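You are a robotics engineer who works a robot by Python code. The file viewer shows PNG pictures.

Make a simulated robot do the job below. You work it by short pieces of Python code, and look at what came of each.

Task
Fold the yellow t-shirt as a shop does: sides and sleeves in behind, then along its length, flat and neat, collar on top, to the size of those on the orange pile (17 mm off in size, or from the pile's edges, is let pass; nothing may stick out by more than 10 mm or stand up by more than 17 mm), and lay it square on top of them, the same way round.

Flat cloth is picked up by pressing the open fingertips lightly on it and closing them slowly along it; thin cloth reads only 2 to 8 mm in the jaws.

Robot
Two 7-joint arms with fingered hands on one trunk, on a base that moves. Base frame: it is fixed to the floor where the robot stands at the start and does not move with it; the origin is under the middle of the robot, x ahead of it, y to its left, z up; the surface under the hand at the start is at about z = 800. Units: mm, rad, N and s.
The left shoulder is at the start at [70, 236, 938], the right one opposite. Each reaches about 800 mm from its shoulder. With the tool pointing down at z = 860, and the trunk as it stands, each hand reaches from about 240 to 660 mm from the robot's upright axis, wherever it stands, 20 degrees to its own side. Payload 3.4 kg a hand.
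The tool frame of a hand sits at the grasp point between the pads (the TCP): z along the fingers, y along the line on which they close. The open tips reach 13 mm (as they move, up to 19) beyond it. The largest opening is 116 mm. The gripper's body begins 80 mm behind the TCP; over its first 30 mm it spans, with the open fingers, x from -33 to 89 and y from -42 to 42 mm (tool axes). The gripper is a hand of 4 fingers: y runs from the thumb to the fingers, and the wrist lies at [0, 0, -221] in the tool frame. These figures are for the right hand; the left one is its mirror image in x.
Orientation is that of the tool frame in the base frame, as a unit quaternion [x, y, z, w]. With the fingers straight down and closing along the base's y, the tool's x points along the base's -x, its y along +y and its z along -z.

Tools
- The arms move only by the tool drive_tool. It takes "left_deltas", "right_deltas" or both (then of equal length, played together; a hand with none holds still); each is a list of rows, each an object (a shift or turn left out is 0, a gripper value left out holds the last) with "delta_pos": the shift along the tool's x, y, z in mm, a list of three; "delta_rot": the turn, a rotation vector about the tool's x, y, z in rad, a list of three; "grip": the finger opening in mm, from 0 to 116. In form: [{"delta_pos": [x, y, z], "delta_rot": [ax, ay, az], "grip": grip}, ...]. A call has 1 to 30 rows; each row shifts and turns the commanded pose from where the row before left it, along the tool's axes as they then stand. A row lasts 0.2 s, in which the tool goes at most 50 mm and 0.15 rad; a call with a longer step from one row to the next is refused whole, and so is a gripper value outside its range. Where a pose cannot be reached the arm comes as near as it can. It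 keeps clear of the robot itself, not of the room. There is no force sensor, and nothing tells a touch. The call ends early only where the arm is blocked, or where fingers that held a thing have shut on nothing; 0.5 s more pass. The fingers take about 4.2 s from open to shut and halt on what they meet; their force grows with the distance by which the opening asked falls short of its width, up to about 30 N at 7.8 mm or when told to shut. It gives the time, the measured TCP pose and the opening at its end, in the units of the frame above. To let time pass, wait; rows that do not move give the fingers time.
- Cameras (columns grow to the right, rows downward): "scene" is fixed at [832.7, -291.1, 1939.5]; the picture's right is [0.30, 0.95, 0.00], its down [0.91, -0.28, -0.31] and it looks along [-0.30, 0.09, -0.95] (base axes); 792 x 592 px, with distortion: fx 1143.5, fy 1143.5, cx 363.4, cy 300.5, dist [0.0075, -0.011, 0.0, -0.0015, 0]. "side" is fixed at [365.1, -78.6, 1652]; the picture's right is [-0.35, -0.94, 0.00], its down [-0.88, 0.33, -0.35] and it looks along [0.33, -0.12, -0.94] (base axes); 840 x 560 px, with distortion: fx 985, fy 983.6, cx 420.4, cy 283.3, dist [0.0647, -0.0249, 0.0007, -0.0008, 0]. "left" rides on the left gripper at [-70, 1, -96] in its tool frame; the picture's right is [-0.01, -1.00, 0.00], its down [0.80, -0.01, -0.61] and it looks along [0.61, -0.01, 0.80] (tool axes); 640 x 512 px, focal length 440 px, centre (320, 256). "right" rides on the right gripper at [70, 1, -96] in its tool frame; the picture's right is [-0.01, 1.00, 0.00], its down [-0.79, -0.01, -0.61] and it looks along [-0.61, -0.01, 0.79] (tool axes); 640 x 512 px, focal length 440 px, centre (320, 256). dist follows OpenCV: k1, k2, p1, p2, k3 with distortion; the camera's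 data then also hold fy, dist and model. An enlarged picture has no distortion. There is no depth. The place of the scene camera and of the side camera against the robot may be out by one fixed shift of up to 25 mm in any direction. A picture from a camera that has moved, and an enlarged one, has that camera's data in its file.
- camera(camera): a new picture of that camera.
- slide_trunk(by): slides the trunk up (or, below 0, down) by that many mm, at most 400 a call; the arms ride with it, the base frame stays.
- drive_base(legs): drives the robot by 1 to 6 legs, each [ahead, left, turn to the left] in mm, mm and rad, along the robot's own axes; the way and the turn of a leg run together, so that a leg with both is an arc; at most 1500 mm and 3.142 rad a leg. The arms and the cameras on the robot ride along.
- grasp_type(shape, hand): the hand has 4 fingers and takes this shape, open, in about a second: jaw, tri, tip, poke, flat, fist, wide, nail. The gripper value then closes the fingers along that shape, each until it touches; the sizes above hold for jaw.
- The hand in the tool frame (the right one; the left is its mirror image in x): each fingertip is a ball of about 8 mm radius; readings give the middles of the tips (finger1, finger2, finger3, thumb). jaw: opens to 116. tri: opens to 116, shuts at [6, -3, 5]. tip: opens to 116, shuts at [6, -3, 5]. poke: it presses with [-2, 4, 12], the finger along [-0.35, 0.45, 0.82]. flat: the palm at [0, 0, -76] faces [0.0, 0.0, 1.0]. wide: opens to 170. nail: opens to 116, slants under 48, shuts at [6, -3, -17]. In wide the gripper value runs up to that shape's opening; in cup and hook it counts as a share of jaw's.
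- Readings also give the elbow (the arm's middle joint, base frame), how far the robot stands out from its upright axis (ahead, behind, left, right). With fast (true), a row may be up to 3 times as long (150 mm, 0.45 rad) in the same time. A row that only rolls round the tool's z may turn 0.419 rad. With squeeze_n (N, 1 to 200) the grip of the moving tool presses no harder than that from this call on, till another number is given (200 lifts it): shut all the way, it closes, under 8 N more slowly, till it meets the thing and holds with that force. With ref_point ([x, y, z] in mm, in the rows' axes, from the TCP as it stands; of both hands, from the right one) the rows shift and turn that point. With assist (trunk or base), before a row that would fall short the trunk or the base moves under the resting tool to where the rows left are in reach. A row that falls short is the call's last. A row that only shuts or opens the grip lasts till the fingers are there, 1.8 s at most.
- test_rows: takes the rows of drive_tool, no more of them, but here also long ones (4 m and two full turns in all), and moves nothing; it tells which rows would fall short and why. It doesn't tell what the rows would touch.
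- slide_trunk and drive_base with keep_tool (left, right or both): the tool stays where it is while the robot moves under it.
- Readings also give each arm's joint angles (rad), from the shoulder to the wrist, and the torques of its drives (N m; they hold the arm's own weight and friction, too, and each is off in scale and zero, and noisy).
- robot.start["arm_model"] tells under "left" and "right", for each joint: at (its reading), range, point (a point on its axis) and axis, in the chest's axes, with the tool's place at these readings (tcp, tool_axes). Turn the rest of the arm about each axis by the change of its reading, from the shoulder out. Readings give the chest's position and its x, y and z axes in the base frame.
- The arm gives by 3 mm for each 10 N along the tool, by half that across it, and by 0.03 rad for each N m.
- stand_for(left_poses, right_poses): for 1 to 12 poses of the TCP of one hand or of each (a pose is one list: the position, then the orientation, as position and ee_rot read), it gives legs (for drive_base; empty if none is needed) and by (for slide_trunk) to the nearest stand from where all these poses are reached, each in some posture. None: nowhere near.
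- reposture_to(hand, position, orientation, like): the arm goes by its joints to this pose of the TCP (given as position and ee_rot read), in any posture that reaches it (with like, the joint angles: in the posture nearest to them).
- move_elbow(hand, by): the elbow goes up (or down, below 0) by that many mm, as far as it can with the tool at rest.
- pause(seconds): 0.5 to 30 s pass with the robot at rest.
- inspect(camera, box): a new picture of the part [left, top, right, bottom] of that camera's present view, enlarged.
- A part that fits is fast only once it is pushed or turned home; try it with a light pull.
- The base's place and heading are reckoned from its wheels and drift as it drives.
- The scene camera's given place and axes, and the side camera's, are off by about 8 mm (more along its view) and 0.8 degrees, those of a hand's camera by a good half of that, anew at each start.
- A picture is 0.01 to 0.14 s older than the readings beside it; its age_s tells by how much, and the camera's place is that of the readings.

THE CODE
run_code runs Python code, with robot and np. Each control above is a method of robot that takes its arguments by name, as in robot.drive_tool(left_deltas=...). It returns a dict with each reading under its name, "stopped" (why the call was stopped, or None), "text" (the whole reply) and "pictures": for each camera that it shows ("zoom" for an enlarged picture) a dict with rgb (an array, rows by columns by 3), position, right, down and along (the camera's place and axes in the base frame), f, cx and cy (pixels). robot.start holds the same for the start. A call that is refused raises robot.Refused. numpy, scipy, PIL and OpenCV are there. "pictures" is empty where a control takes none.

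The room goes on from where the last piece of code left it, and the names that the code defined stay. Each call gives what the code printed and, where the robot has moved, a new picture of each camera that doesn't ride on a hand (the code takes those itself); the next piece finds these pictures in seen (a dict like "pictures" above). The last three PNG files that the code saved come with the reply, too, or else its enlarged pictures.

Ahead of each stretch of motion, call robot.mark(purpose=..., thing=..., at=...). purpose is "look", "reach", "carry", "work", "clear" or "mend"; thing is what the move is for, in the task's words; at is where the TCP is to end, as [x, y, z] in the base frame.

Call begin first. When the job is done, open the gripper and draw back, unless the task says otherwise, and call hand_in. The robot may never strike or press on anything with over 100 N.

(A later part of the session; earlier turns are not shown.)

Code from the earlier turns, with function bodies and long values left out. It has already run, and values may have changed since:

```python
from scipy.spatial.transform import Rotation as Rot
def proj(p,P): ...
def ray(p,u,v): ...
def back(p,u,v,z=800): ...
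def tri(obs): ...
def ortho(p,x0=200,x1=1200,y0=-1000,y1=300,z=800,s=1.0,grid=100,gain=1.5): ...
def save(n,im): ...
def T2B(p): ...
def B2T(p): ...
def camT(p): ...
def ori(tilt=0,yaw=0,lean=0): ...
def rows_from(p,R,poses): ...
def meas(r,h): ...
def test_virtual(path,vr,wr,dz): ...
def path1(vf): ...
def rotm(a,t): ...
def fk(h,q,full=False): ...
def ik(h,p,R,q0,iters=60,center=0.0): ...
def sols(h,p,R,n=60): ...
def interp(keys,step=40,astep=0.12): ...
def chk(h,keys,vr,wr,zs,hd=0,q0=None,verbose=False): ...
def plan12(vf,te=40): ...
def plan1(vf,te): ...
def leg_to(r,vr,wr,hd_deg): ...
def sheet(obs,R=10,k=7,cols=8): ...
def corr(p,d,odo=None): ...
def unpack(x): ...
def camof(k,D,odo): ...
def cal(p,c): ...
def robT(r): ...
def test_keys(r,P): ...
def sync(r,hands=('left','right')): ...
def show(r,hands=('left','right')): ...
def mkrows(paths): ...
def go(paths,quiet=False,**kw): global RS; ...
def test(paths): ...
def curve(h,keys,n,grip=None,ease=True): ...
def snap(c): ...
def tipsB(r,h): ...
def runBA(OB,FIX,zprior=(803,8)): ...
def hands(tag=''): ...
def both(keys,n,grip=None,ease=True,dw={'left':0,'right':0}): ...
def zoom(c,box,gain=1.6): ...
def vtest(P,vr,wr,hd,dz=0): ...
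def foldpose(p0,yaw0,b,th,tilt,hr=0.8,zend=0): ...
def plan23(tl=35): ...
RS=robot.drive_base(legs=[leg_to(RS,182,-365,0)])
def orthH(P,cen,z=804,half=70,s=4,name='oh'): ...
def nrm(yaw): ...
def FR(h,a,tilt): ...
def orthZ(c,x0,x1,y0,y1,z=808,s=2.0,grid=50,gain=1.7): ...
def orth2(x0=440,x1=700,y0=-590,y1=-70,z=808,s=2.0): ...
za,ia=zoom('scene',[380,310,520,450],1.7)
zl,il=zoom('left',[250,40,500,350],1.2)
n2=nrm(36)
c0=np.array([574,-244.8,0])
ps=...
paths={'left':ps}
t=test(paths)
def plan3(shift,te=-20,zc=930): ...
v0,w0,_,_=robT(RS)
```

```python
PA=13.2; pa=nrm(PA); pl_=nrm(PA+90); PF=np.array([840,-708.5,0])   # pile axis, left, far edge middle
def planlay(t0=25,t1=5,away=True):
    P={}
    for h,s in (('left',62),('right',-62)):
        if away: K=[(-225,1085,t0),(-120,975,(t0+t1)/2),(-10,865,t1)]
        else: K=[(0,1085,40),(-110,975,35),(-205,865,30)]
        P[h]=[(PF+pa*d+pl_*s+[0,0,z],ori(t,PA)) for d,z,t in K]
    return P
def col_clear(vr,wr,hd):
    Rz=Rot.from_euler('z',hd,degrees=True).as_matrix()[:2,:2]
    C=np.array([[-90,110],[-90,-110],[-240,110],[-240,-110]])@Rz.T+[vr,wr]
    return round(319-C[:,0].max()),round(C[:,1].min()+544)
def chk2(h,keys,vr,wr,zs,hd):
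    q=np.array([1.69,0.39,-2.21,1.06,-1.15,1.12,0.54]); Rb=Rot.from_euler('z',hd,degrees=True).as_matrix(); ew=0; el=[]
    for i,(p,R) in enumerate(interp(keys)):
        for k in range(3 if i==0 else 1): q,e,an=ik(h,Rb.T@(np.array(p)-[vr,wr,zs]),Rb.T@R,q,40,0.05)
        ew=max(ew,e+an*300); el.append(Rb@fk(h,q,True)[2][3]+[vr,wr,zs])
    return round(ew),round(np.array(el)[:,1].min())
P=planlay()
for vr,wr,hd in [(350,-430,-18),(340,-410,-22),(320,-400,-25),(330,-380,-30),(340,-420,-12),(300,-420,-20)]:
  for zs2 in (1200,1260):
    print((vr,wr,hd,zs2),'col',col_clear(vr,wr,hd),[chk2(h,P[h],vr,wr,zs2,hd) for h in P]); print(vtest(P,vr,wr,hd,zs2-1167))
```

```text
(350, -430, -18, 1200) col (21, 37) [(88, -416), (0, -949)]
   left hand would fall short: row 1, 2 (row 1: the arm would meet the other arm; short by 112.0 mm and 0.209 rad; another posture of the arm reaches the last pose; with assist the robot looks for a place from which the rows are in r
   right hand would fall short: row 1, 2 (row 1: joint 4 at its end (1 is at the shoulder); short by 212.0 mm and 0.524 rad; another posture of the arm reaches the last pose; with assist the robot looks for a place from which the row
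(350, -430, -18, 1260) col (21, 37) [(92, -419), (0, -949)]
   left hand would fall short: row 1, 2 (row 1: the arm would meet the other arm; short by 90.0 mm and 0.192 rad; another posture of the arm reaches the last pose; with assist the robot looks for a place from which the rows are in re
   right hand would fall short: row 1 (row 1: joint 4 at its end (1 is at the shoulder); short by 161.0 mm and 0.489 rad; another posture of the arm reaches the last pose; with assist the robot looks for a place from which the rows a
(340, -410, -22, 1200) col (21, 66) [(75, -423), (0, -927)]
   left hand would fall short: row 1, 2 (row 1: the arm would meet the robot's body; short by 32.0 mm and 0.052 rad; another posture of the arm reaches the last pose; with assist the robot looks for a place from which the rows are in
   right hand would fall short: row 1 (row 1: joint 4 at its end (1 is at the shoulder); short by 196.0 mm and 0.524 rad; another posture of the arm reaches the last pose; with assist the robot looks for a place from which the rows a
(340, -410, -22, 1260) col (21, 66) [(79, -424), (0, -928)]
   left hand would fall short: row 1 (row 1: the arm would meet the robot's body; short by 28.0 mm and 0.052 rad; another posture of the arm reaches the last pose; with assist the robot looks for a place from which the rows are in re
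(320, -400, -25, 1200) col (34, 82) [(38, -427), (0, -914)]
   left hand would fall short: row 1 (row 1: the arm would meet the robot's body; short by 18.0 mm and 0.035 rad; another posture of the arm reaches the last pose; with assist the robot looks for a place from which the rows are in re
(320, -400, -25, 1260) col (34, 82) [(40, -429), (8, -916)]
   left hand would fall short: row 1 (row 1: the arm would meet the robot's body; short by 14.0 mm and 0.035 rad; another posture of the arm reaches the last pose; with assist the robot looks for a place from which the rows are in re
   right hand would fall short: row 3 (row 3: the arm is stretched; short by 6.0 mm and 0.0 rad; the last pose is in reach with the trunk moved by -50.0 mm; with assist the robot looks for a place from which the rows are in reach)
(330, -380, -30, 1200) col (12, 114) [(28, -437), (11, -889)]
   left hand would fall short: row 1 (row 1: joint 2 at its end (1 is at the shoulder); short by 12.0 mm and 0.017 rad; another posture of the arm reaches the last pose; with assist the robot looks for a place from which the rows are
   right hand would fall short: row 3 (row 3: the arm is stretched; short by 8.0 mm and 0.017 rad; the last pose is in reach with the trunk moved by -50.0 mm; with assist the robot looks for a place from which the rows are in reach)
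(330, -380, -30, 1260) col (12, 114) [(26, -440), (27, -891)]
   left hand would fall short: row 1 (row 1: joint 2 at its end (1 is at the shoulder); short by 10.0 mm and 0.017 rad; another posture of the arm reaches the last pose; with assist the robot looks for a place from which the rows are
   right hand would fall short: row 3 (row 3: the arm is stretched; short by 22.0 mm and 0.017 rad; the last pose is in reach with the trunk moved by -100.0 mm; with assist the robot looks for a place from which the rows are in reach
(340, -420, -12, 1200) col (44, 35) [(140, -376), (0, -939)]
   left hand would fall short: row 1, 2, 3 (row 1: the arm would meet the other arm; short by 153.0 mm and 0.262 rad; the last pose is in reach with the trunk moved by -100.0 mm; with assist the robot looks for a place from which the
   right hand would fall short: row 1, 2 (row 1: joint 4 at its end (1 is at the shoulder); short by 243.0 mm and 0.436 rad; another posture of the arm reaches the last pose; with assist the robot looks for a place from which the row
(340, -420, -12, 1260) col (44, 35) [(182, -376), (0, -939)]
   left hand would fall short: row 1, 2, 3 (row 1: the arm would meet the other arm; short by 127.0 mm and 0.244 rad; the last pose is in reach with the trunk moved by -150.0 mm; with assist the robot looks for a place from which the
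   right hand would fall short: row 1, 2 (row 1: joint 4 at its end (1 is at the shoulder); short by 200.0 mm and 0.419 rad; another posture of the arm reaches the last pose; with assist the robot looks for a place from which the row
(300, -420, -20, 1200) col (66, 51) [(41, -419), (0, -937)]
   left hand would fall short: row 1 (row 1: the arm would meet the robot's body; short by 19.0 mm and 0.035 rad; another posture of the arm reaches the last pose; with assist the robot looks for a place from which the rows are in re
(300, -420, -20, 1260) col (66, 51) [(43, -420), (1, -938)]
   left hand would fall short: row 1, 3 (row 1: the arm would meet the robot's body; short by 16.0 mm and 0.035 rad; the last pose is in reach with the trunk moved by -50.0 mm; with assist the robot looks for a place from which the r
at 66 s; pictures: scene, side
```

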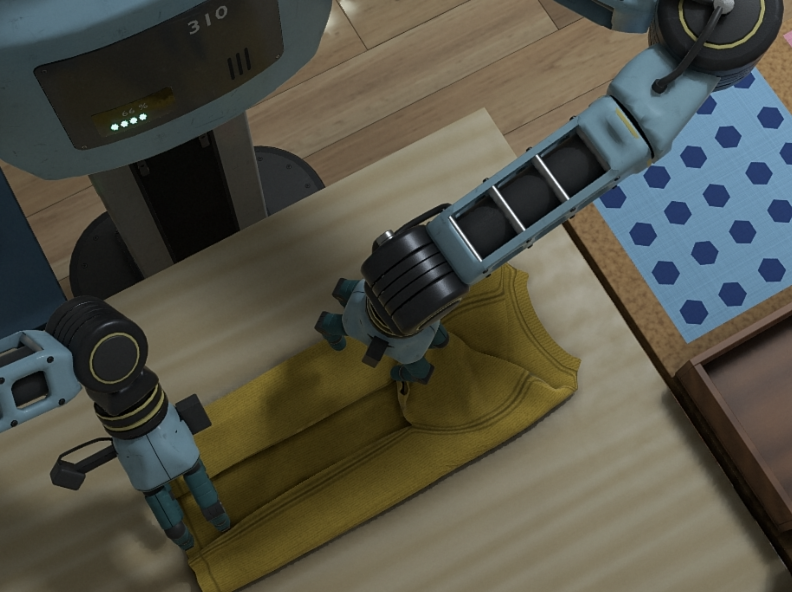

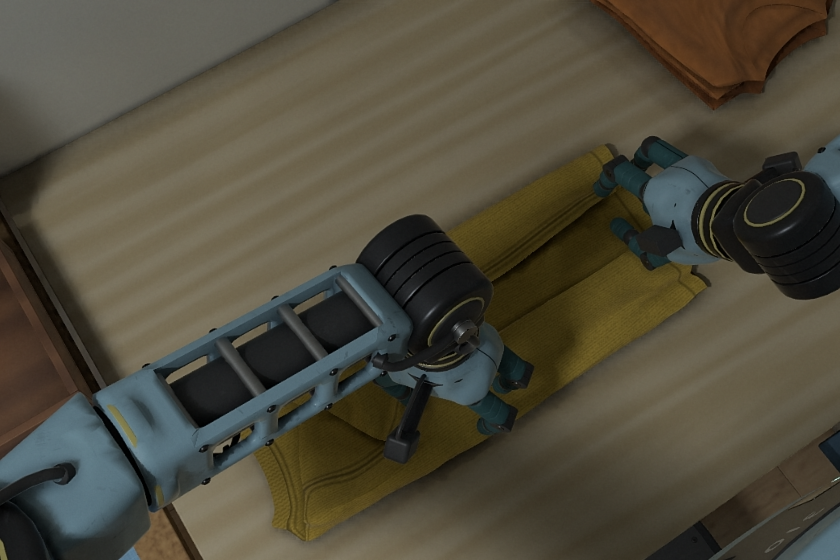

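```python
robot.mark(purpose='reach',thing='yellow t-shirt, both hem corners',at=T2B([502,-517,848]).tolist())
RS=robot.slide_trunk(by=80); sync(RS); print(RS['stopped'],robT(RS))
C={'left':np.array([502,-517,0.]),'right':np.array([627,-526,0.])}
paths={'right':curve('right',[([625,-535,905],ori(8,55)),(C['right']+[0,0,870],ori(0,88)),(C['right']+[0,0,848],ori(0,90))],19,24),
       'left':curve('left',[([503,-400,905],ori(-4,62)),([500,-500,868],ori(0,86)),(C['left']+[0,0,848],ori(0,90))],19,24)}
t=test(paths); print(t)
if 'every row' in t: go(paths)
P3=hands(); orthH(P3,C,z=812); orth2()
```

```text
None (np.float64(183.18517838418538), np.float64(-368.58465841696966), 1245.8, np.float64(0.018592595312697795))
every row is in reach
right t 72.2 pos [ 627.6 -526.1  848.1] err [ 0.6 -0.1  0.1] rot [ 0.006 -0.003 -0.004] gap 24.6
    tips [[19.0, 20.5, 4.3], [-18.5, 19.9, 5.1], [-19.0, -20.2, 4.8], [18.4, -19.8, 5.2]] q [1.62, 0.61, -2.19, 1.73, -1.64, 0.97, -0.44] tq [11.37, 0.18, 5.47, -0.11, -0.15, -0.19, 0.11]
left t 72.2 pos [ 502.1 -518.2  848.8] err [ 0.1 -1.2  0.8] rot [ 0.     0.002 -0.004] gap 24.0
    tips [[-18.0, 19.5, 4.2], [19.3, 19.6, 3.8], [18.8, -19.6, 3.9], [-19.1, -20.3, 5.0]] q [0.8, -0.22, -1.42, 1.31, -2.38, 1.65, 3.01] tq [9.15, -4.35, 3.84, 4.86, -0.08, 0.09, 0.02]
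at 72 s; pictures: scene, side, hands.png, oh.png, o2.png
```

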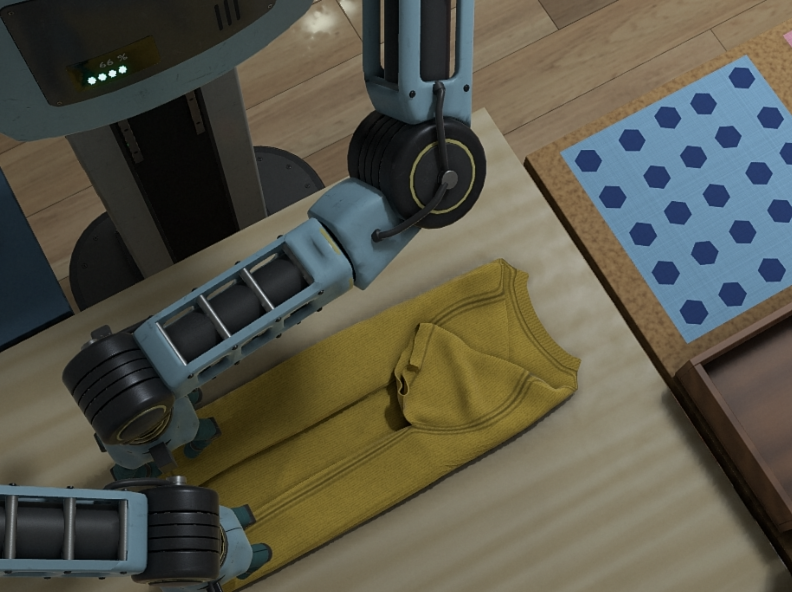

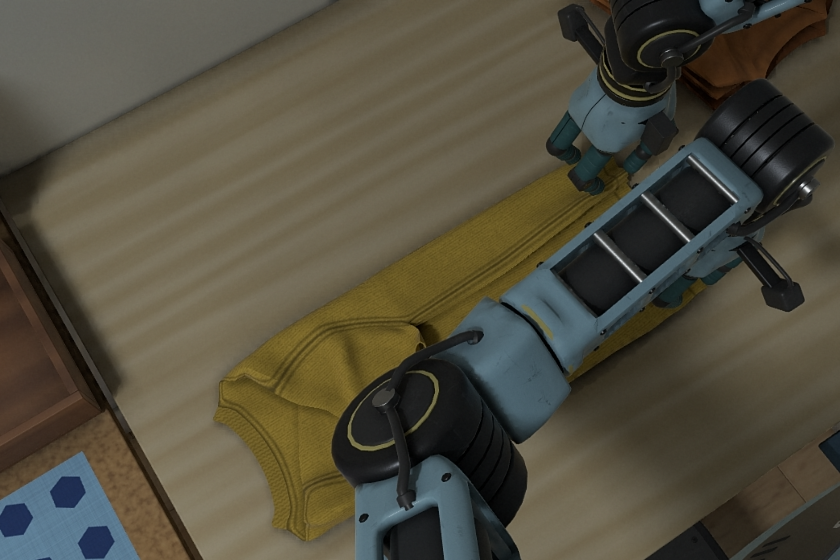

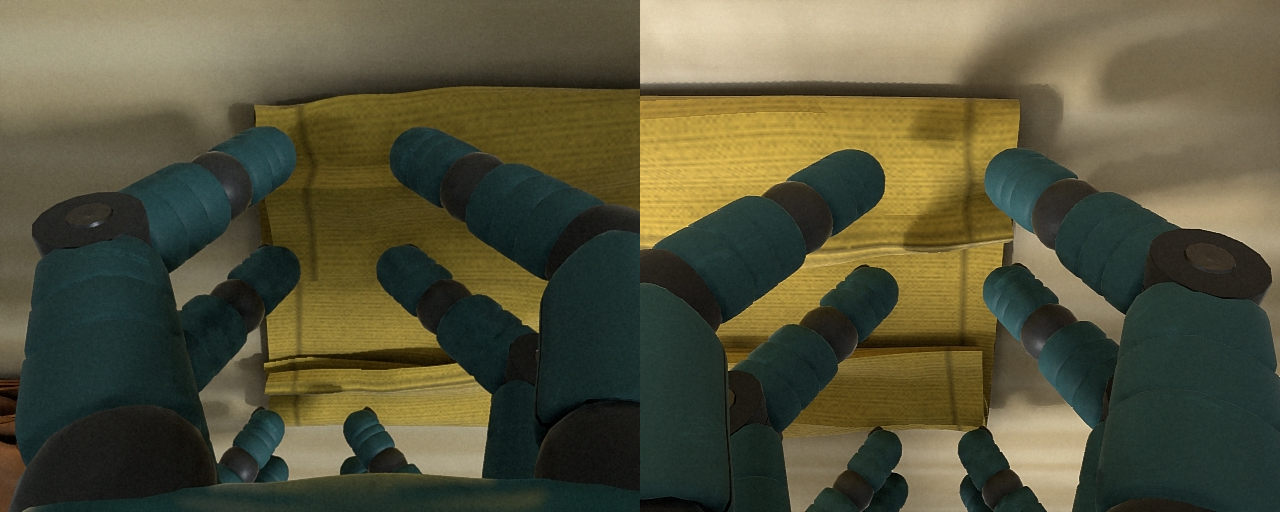

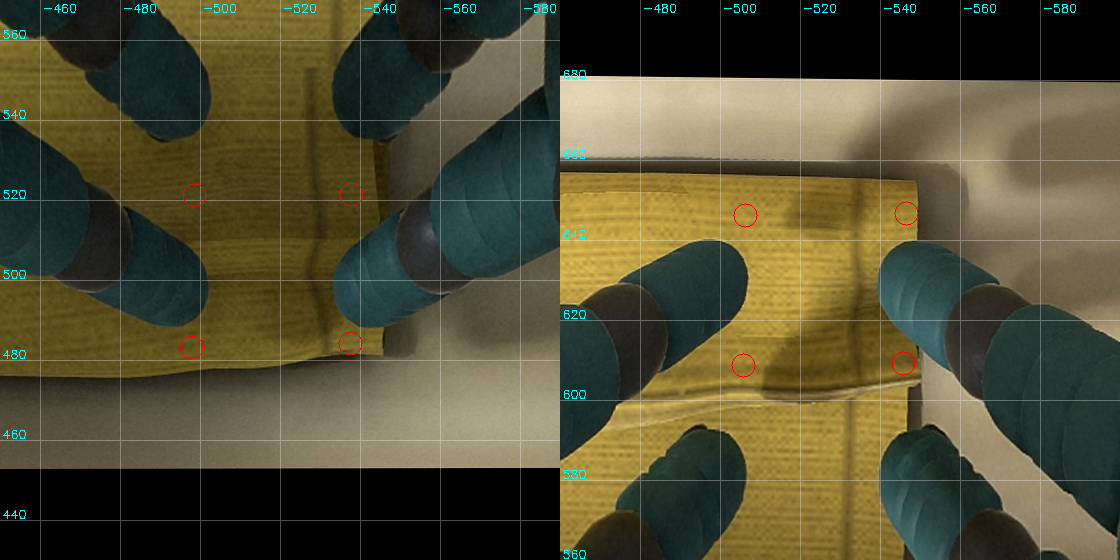

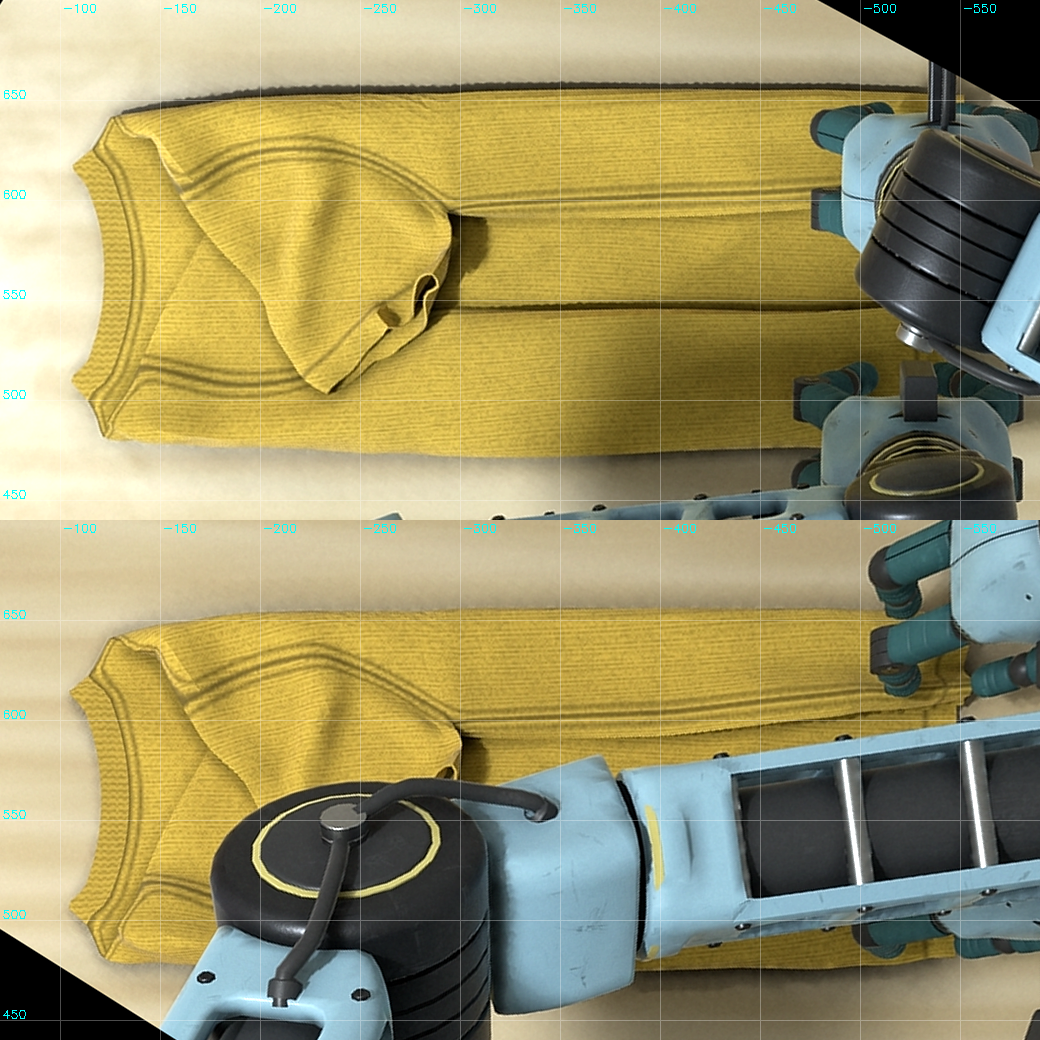

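```python
C={'left':np.array([505,-516,0.]),'right':np.array([628,-523,0.])}
robot.mark(purpose='work',thing='yellow t-shirt, pinch both hem corners',at=T2B([505,-505,818]).tolist())
R90=ori(0,90)
paths={h:[(C[h]+[0,0,z],R90) for z in (840,830,822,817.5,815.5)] for h in C}
t=test(paths); print(t)
if 'every row' in t:
    go(paths)
    P3=hands('a')
    go({h:[(C[h]+[0,d,815.5],R90,0) for d in (2.5,5,7.5,10,11,11,11,11)] for h in C})
    P3=hands()
```

```text
every row is in reach
left t 73.8 pos [ 505.2 -517.4  818.5] err [ 0.2 -1.4  3. ] rot [-0.004  0.    -0.004] gap 24.2
    tips [[-18.0, 19.5, 4.2], [19.3, 19.6, 3.8], [19.6, -20.2, 4.7], [-19.1, -20.3, 5.0]] q [0.78, -0.23, -1.45, 1.23, -2.4, 1.56, 2.98] tq [8.0, -3.14, 2.28, 2.95, -0.09, 0.21, -0.02]
right t 73.8 pos [ 628.9 -523.   818.3] err [0.9 0.  2.8] rot [ 0.006 -0.005 -0.004] gap 25.0
    tips [[18.4, 20.5, 5.2], [-18.8, 20.6, 3.7], [-18.4, -20.4, 3.7], [18.5, -20.0, 3.6]] q [1.54, 0.56, -2.2, 1.65, -1.66, 0.92, -0.44] tq [8.88, -0.5, 3.98, -0.11, 0.01, -0.07, 0.02]
left t 76.0 pos [ 505.1 -506.3  818.4] err [ 0.1 -1.3  2.9] rot [-0.004 -0.002 -0.004] gap 0.0
    tips [[-18.9, 8.9, 5.9], [19.3, 12.9, 4.1], [18.4, -4.1, 3.8], [-18.5, -6.1, 6.1]] q [0.77, -0.18, -1.45, 1.29, -2.4, 1.57, 2.99] tq [7.54, -3.98, 2.66, 2.86, 0.2, 0.25, -0.01]
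right t 76.0 pos [ 628.9 -511.4  817.9] err [0.9 0.6 2.4] rot [ 0.006 -0.003 -0.004] gap 0.0
    tips [[18.6, 9.6, 5.8], [-18.7, 10.4, 4.7], [-18.5, -2.9, 4.7], [19.0, -4.1, 6.1]] q [1.53, 0.53, -2.19, 1.63, -1.66, 0.93, -0.43] tq [9.54, 0.22, 3.79, -0.48, -0.25, 0.02, 0.07]
at 77 s; pictures: scene, side, handsa.png, hands.png
```

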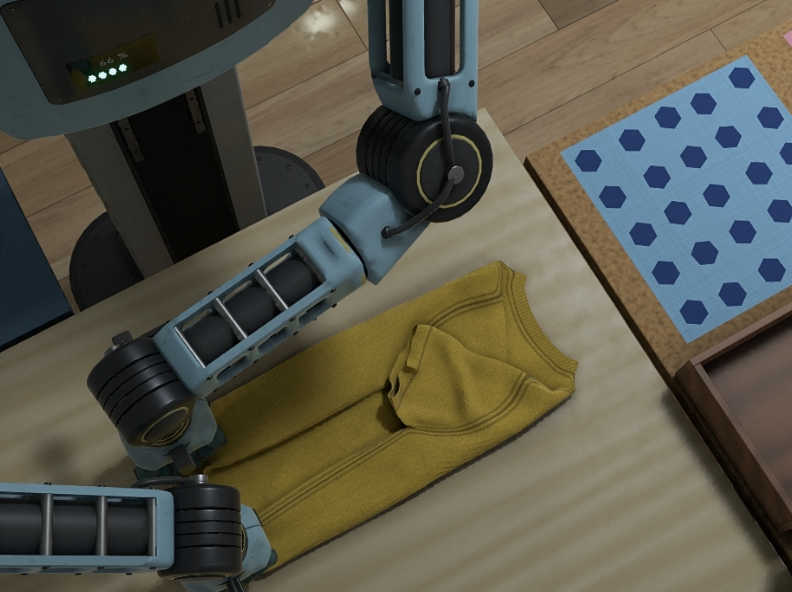

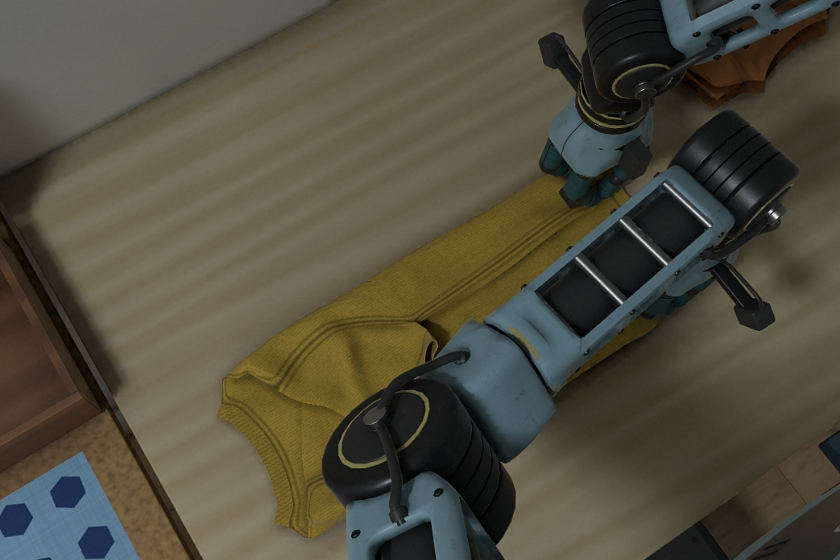

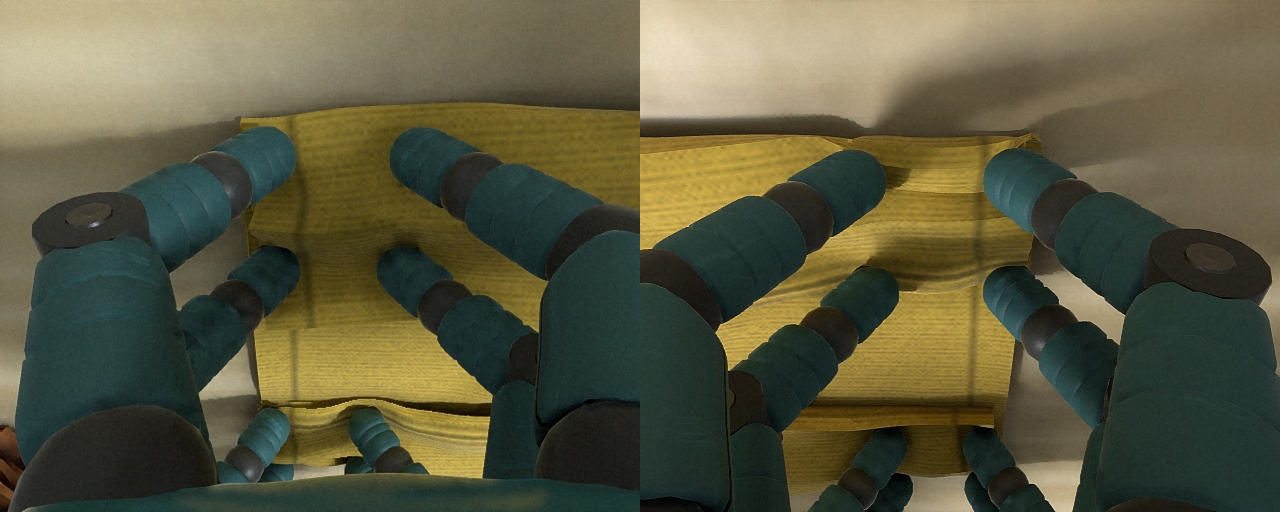

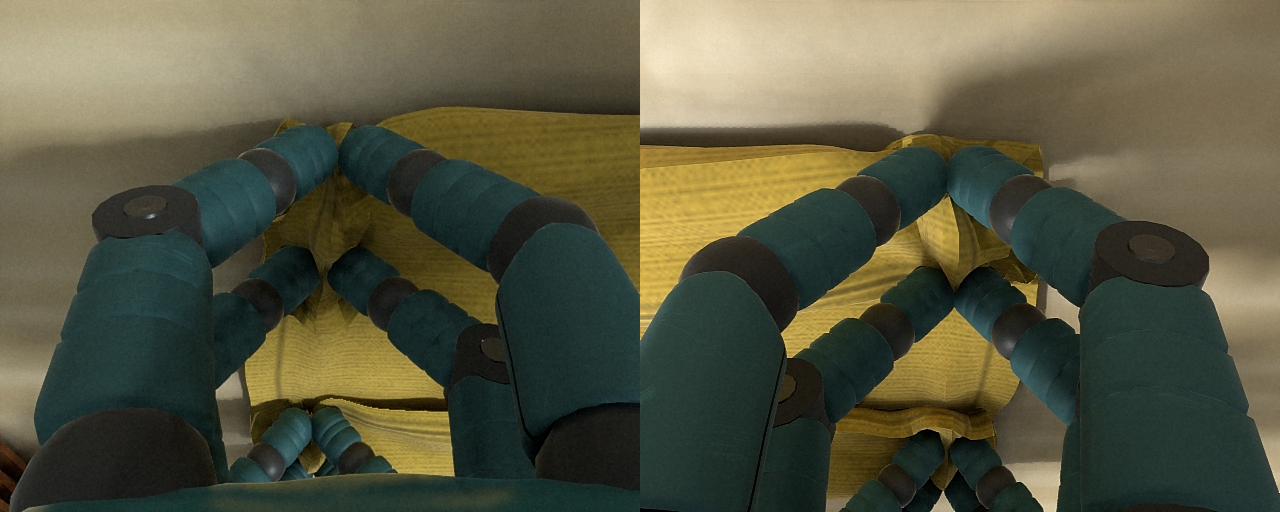

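```python
robot.mark(purpose='work',thing='yellow t-shirt, fold it along its length, hem to shoulders',at=T2B([505,-130,850]).tolist())
paths={h:[(C[h]+[0,d,z],R90) for d,z in ((11,819),(12,826),(15,836),(19,848),(24,858))] for h in C}
t=test(paths); print(t)
if 'every row' in t: go(paths)
P3=hands()
save('z1',np.hstack([zoom('left',[190,60,490,300],1.9)[1],zoom('right',[170,80,470,320],1.3)[1]]))
save('z2',np.hstack([zoom('left',[200,330,440,512],1.7)[1],zoom('right',[180,330,420,512],1.7)[1]]))
```

```text
every row is in reach
left t 78.1 pos [ 505.6 -492.8  858.9] err [ 0.6 -0.8  0.9] rot [-0.002  0.002 -0.004] gap 0.0
    tips [[-18.9, 8.9, 5.9], [19.3, 12.9, 4.1], [18.4, -4.1, 3.8], [-18.5, -6.1, 6.1]] q [0.78, -0.13, -1.39, 1.45, -2.39, 1.7, 3.01] tq [9.23, -4.47, 4.12, 3.7, -0.13, 0.17, 0.02]
right t 78.1 pos [ 628.5 -499.1  859.2] err [ 0.5 -0.1  1.2] rot [ 0.006 -0.005 -0.004] gap 0.0
    tips [[18.6, 9.6, 5.8], [-18.7, 10.4, 4.7], [-18.5, -1.0, 3.1], [19.0, -4.1, 6.1]] q [1.61, 0.55, -2.15, 1.72, -1.62, 1.01, -0.39] tq [11.8, -0.35, 5.7, -0.26, -0.14, -0.12, 0.08]
at 78 s; pictures: scene, side, hands.png, z1.png, z2.png
```

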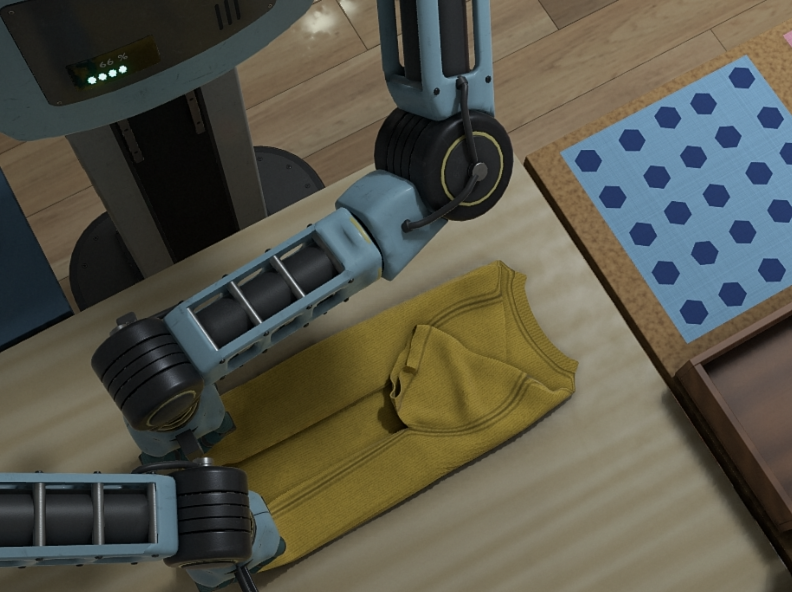

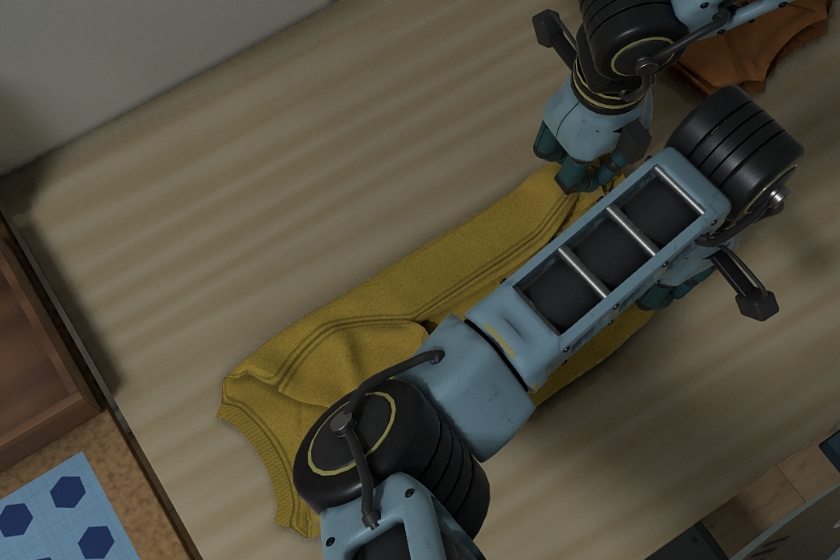

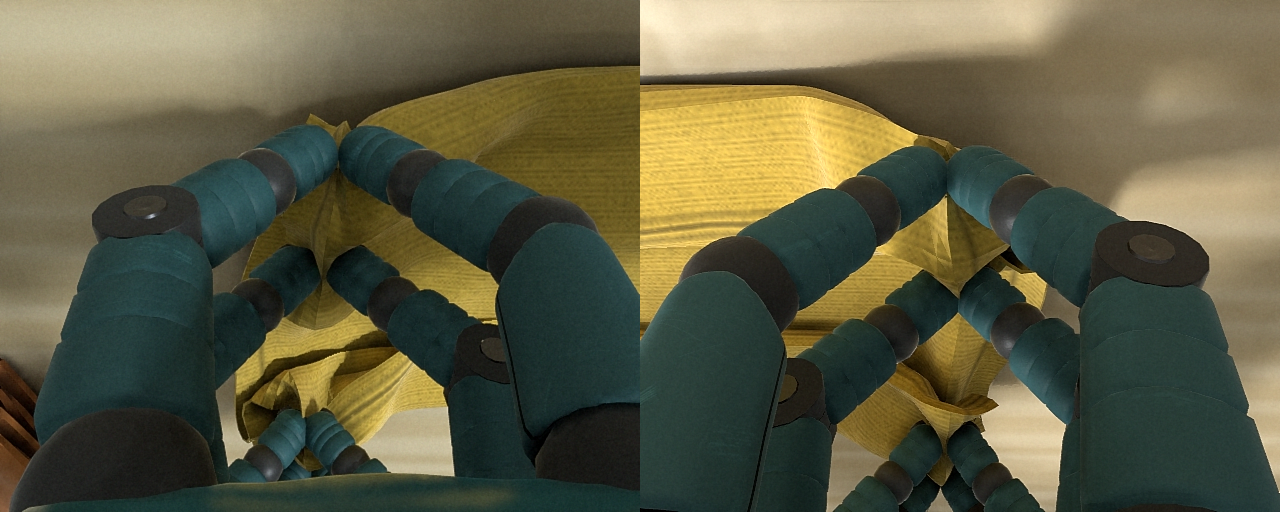

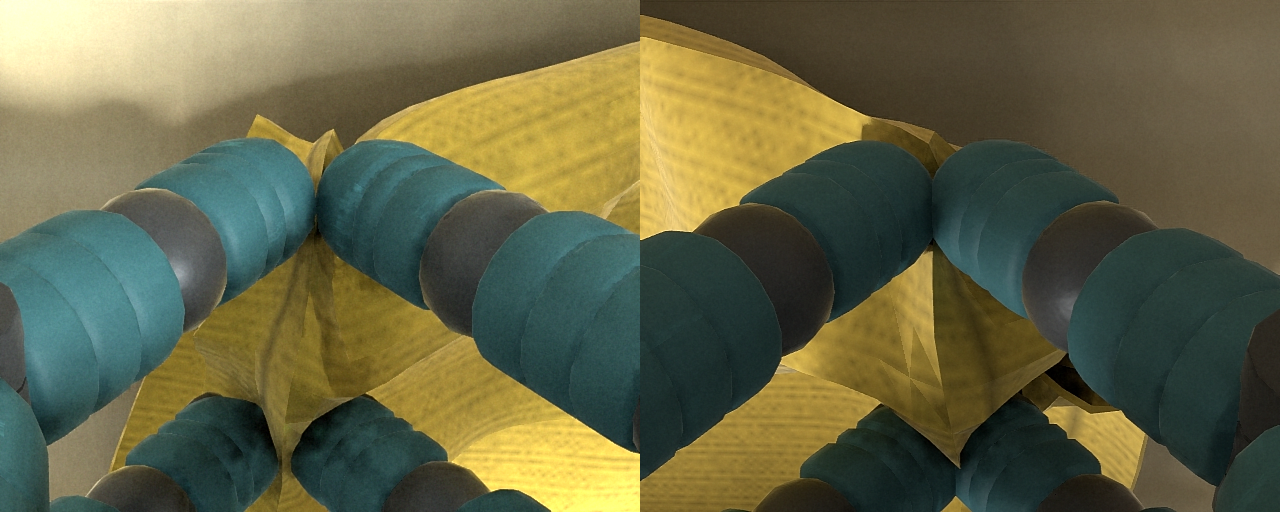

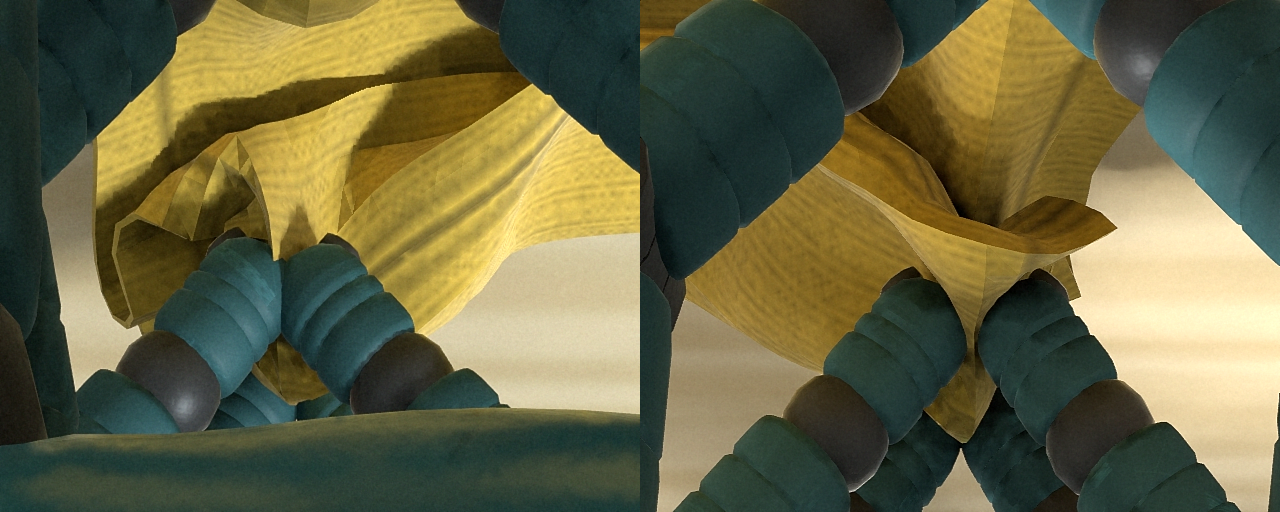

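```python
def pair(keys,n,grip=None,ease=True,vs={'left':505,'right':628},dw={'left':0,'right':0}):
    return {h:curve(h,[([vs[h],w+dw[h],z],ori(t,90)) for w,z,t in keys],n,grip,ease) for h in vs}
DW={'left':2,'right':-2}
paths=pair([(-455,908,0),(-410,938,0)],6,dw=DW)
t=test(paths); print(t)
full={h:paths[h]+[([paths[h][-1][0][0],w-160,z],ori(tt,90)) for w,z,tt in ((-215,905,-15),(-180,870,-25),(-155,850,-25),(-110,850,-10),(-90,870,0),(-305,870,12),(-305,825,12))] for h in paths}
print(test(full))
if 'every row' in t:
    go(paths)
    RS=robot.drive_base(legs=[[0,160,0]]); print(RS['stopped'],robT(RS)); sync(RS); show(RS)
P3=hands(); orth2()
```

```text
every row is in reach
right hand would fall short: row 9 (row 9: the arm would meet the robot's body; short by 14.0 mm and 0.0 rad; another posture of the arm reaches the last pose; with assist the robot looks for a place from which the rows are in reach)
left t 80.1 pos [ 505.4 -408.7  938.8] err [ 0.4 -0.7  0.8] rot [-0.002  0.002 -0.004] gap 0.0
    tips [[-18.9, 8.9, 5.9], [19.3, 12.9, 4.1], [18.4, -4.1, 3.8], [-18.5, -6.1, 6.1]] q [0.75, 0.1, -1.18, 1.9, -2.34, 1.99, 3.01] tq [9.83, -2.9, 4.24, 3.75, -0.04, 0.2, 0.02]
right t 80.1 pos [ 628.7 -411.8  938.6] err [0.7 0.2 0.6] rot [ 0.004 -0.004 -0.004] gap 0.0
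    tips [[18.6, 9.6, 5.8], [-18.7, 10.4, 4.7], [-18.5, -1.0, 3.1], [19.0, -4.1, 6.1]] q [1.72, 0.36, -2.0, 1.69, -1.48, 1.18, -0.28] tq [11.13, 0.37, 6.01, -0.85, -0.14, -0.18, 0.02]
None (np.float64(184.41119521283537), np.float64(-205.70707591177688), 1247.4, np.float64(0.07588837482578016))
left t 82.2 pos [ 505.8 -248.7  938.8] err [0. 0. 0.] rot [0. 0. 0.] gap 0.0
    tips [[-18.9, 8.9, 5.9], [19.3, 12.9, 4.1], [18.4, -4.1, 3.8], [-18.5, -6.1, 6.1]] q [0.75, 0.1, -1.18, 1.89, -2.34, 1.99, 3.01] tq [9.22, -2.71, 4.46, 4.3, -0.02, 0.04, -0.07]
right t 82.2 pos [ 628.6 -251.9  939.1] err [0. 0. 0.] rot [0. 0. 0.] gap 0.0
    tips [[18.6, 9.6, 5.8], [-18.7, 10.4, 4.7], [-18.5, -1.0, 3.1], [19.0, -4.1, 6.1]] q [1.72, 0.36, -2.0, 1.69, -1.48, 1.18, -0.28] tq [11.51, -0.21, 6.02, -0.96, -0.11, -0.09, 0.06]
at 85 s; pictures: scene, side, hands.png, o2.png
```

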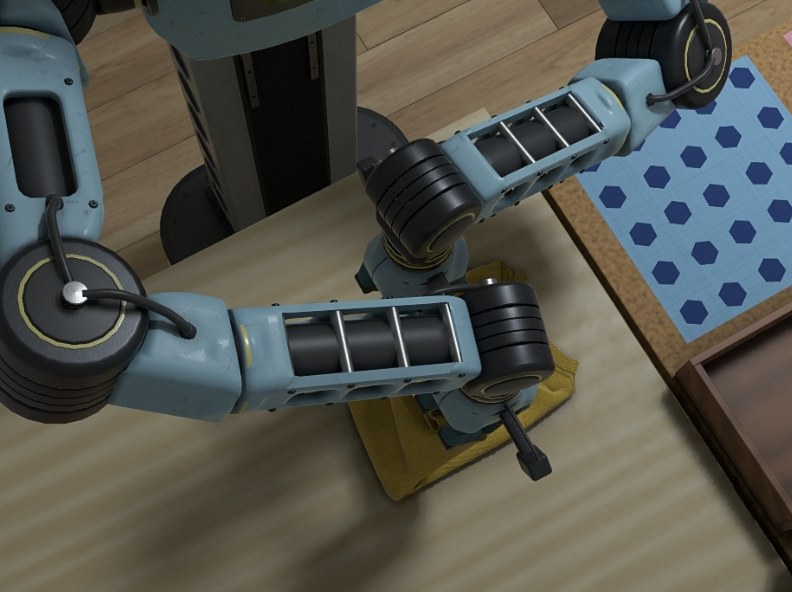

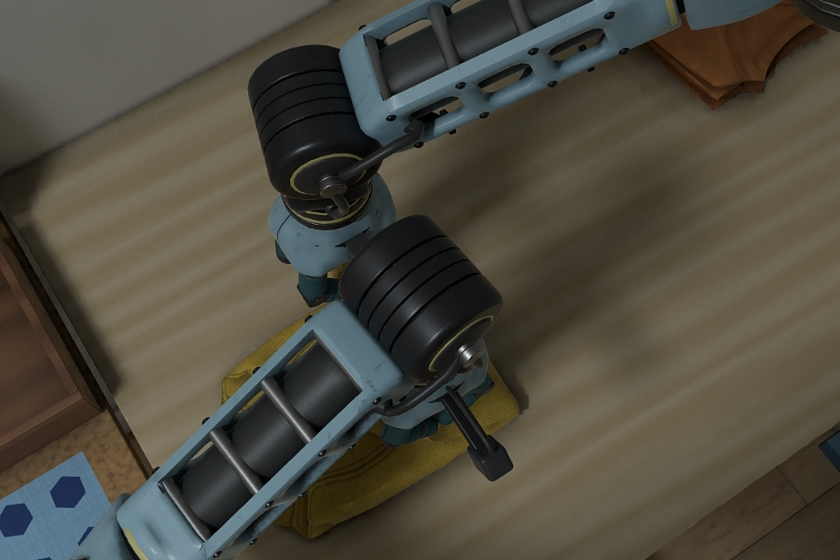

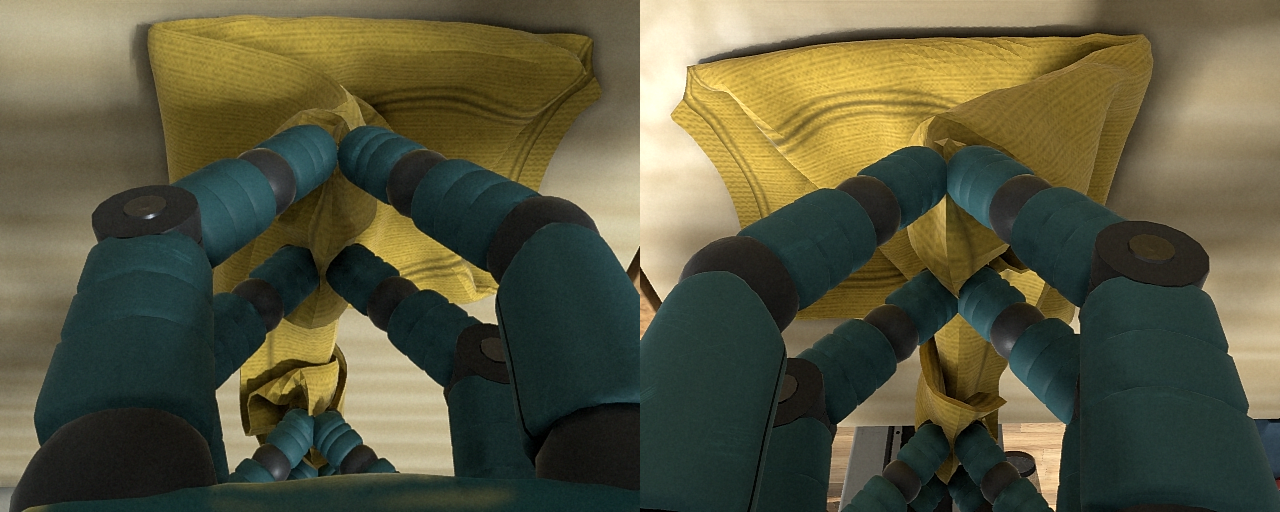

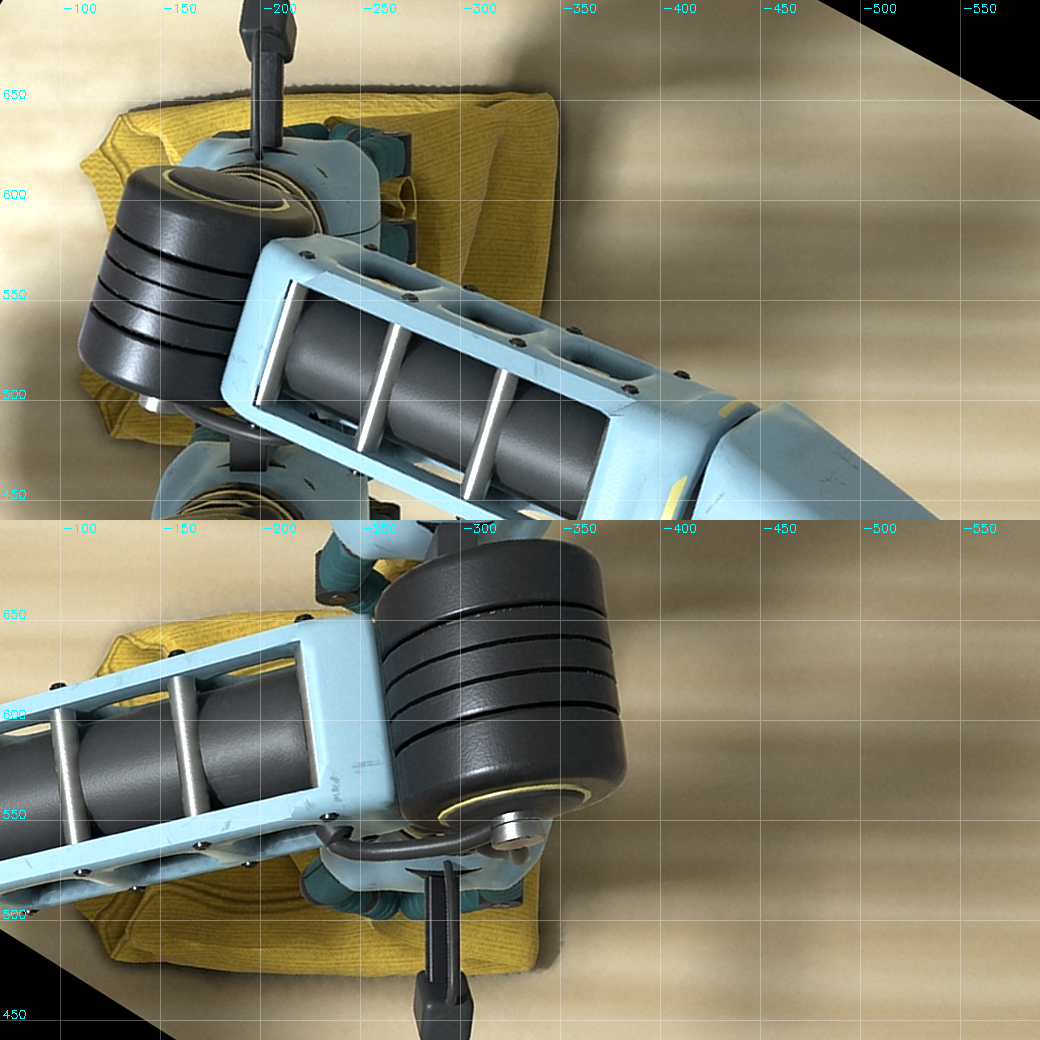

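```python
paths=pair([(-212,902,-10),(-178,868,-20)],7,vs={'left':504,'right':630})
t=test(paths); print(t)
if 'every row' in t: go(paths)
P3=hands()
def orthHH(P,x0=440,x1=690,y0=-370,y1=-70,z=812,s=2.1,name='ohh'):
    save(name,np.hstack([ortho(P[h],x0=x0,x1=x1,y0=y0,y1=y1,z=z,s=s,grid=50,gain=1.5) for h in ('left','right')]))
orthHH(P3); orth2(y0=-400,y1=-60)
```

```text
every row is in reach
left t 91.8 pos [ 504.2 -178.6  868.1] err [ 0.2 -0.6  0.1] rot [ 0.007 -0.002 -0.001] gap 0.0
    tips [[-18.9, 8.9, 5.9], [19.3, 12.9, 4.1], [18.5, -3.5, 3.8], [-19.0, -6.3, 5.1]] q [0.44, 0.61, -1.04, 2.13, -2.31, 1.45, 2.75] tq [7.47, -0.29, 3.71, 4.93, 0.17, -0.15, -0.03]
right t 91.8 pos [ 630.1 -178.4  868.4] err [ 0.1 -0.4  0.4] rot [-0.001  0.002  0.003] gap 0.0
    tips [[18.6, 9.6, 5.8], [-18.7, 10.4, 4.7], [-18.5, -1.0, 3.1], [19.0, -4.1, 6.1]] q [1.48, -0.25, -2.1, 1.0, -1.47, 1.43, -0.31] tq [11.25, -0.36, 4.11, -1.37, -0.26, 0.11, 0.11]
at 92 s; pictures: scene, side, hands.png, ohh.png, o2.png
```

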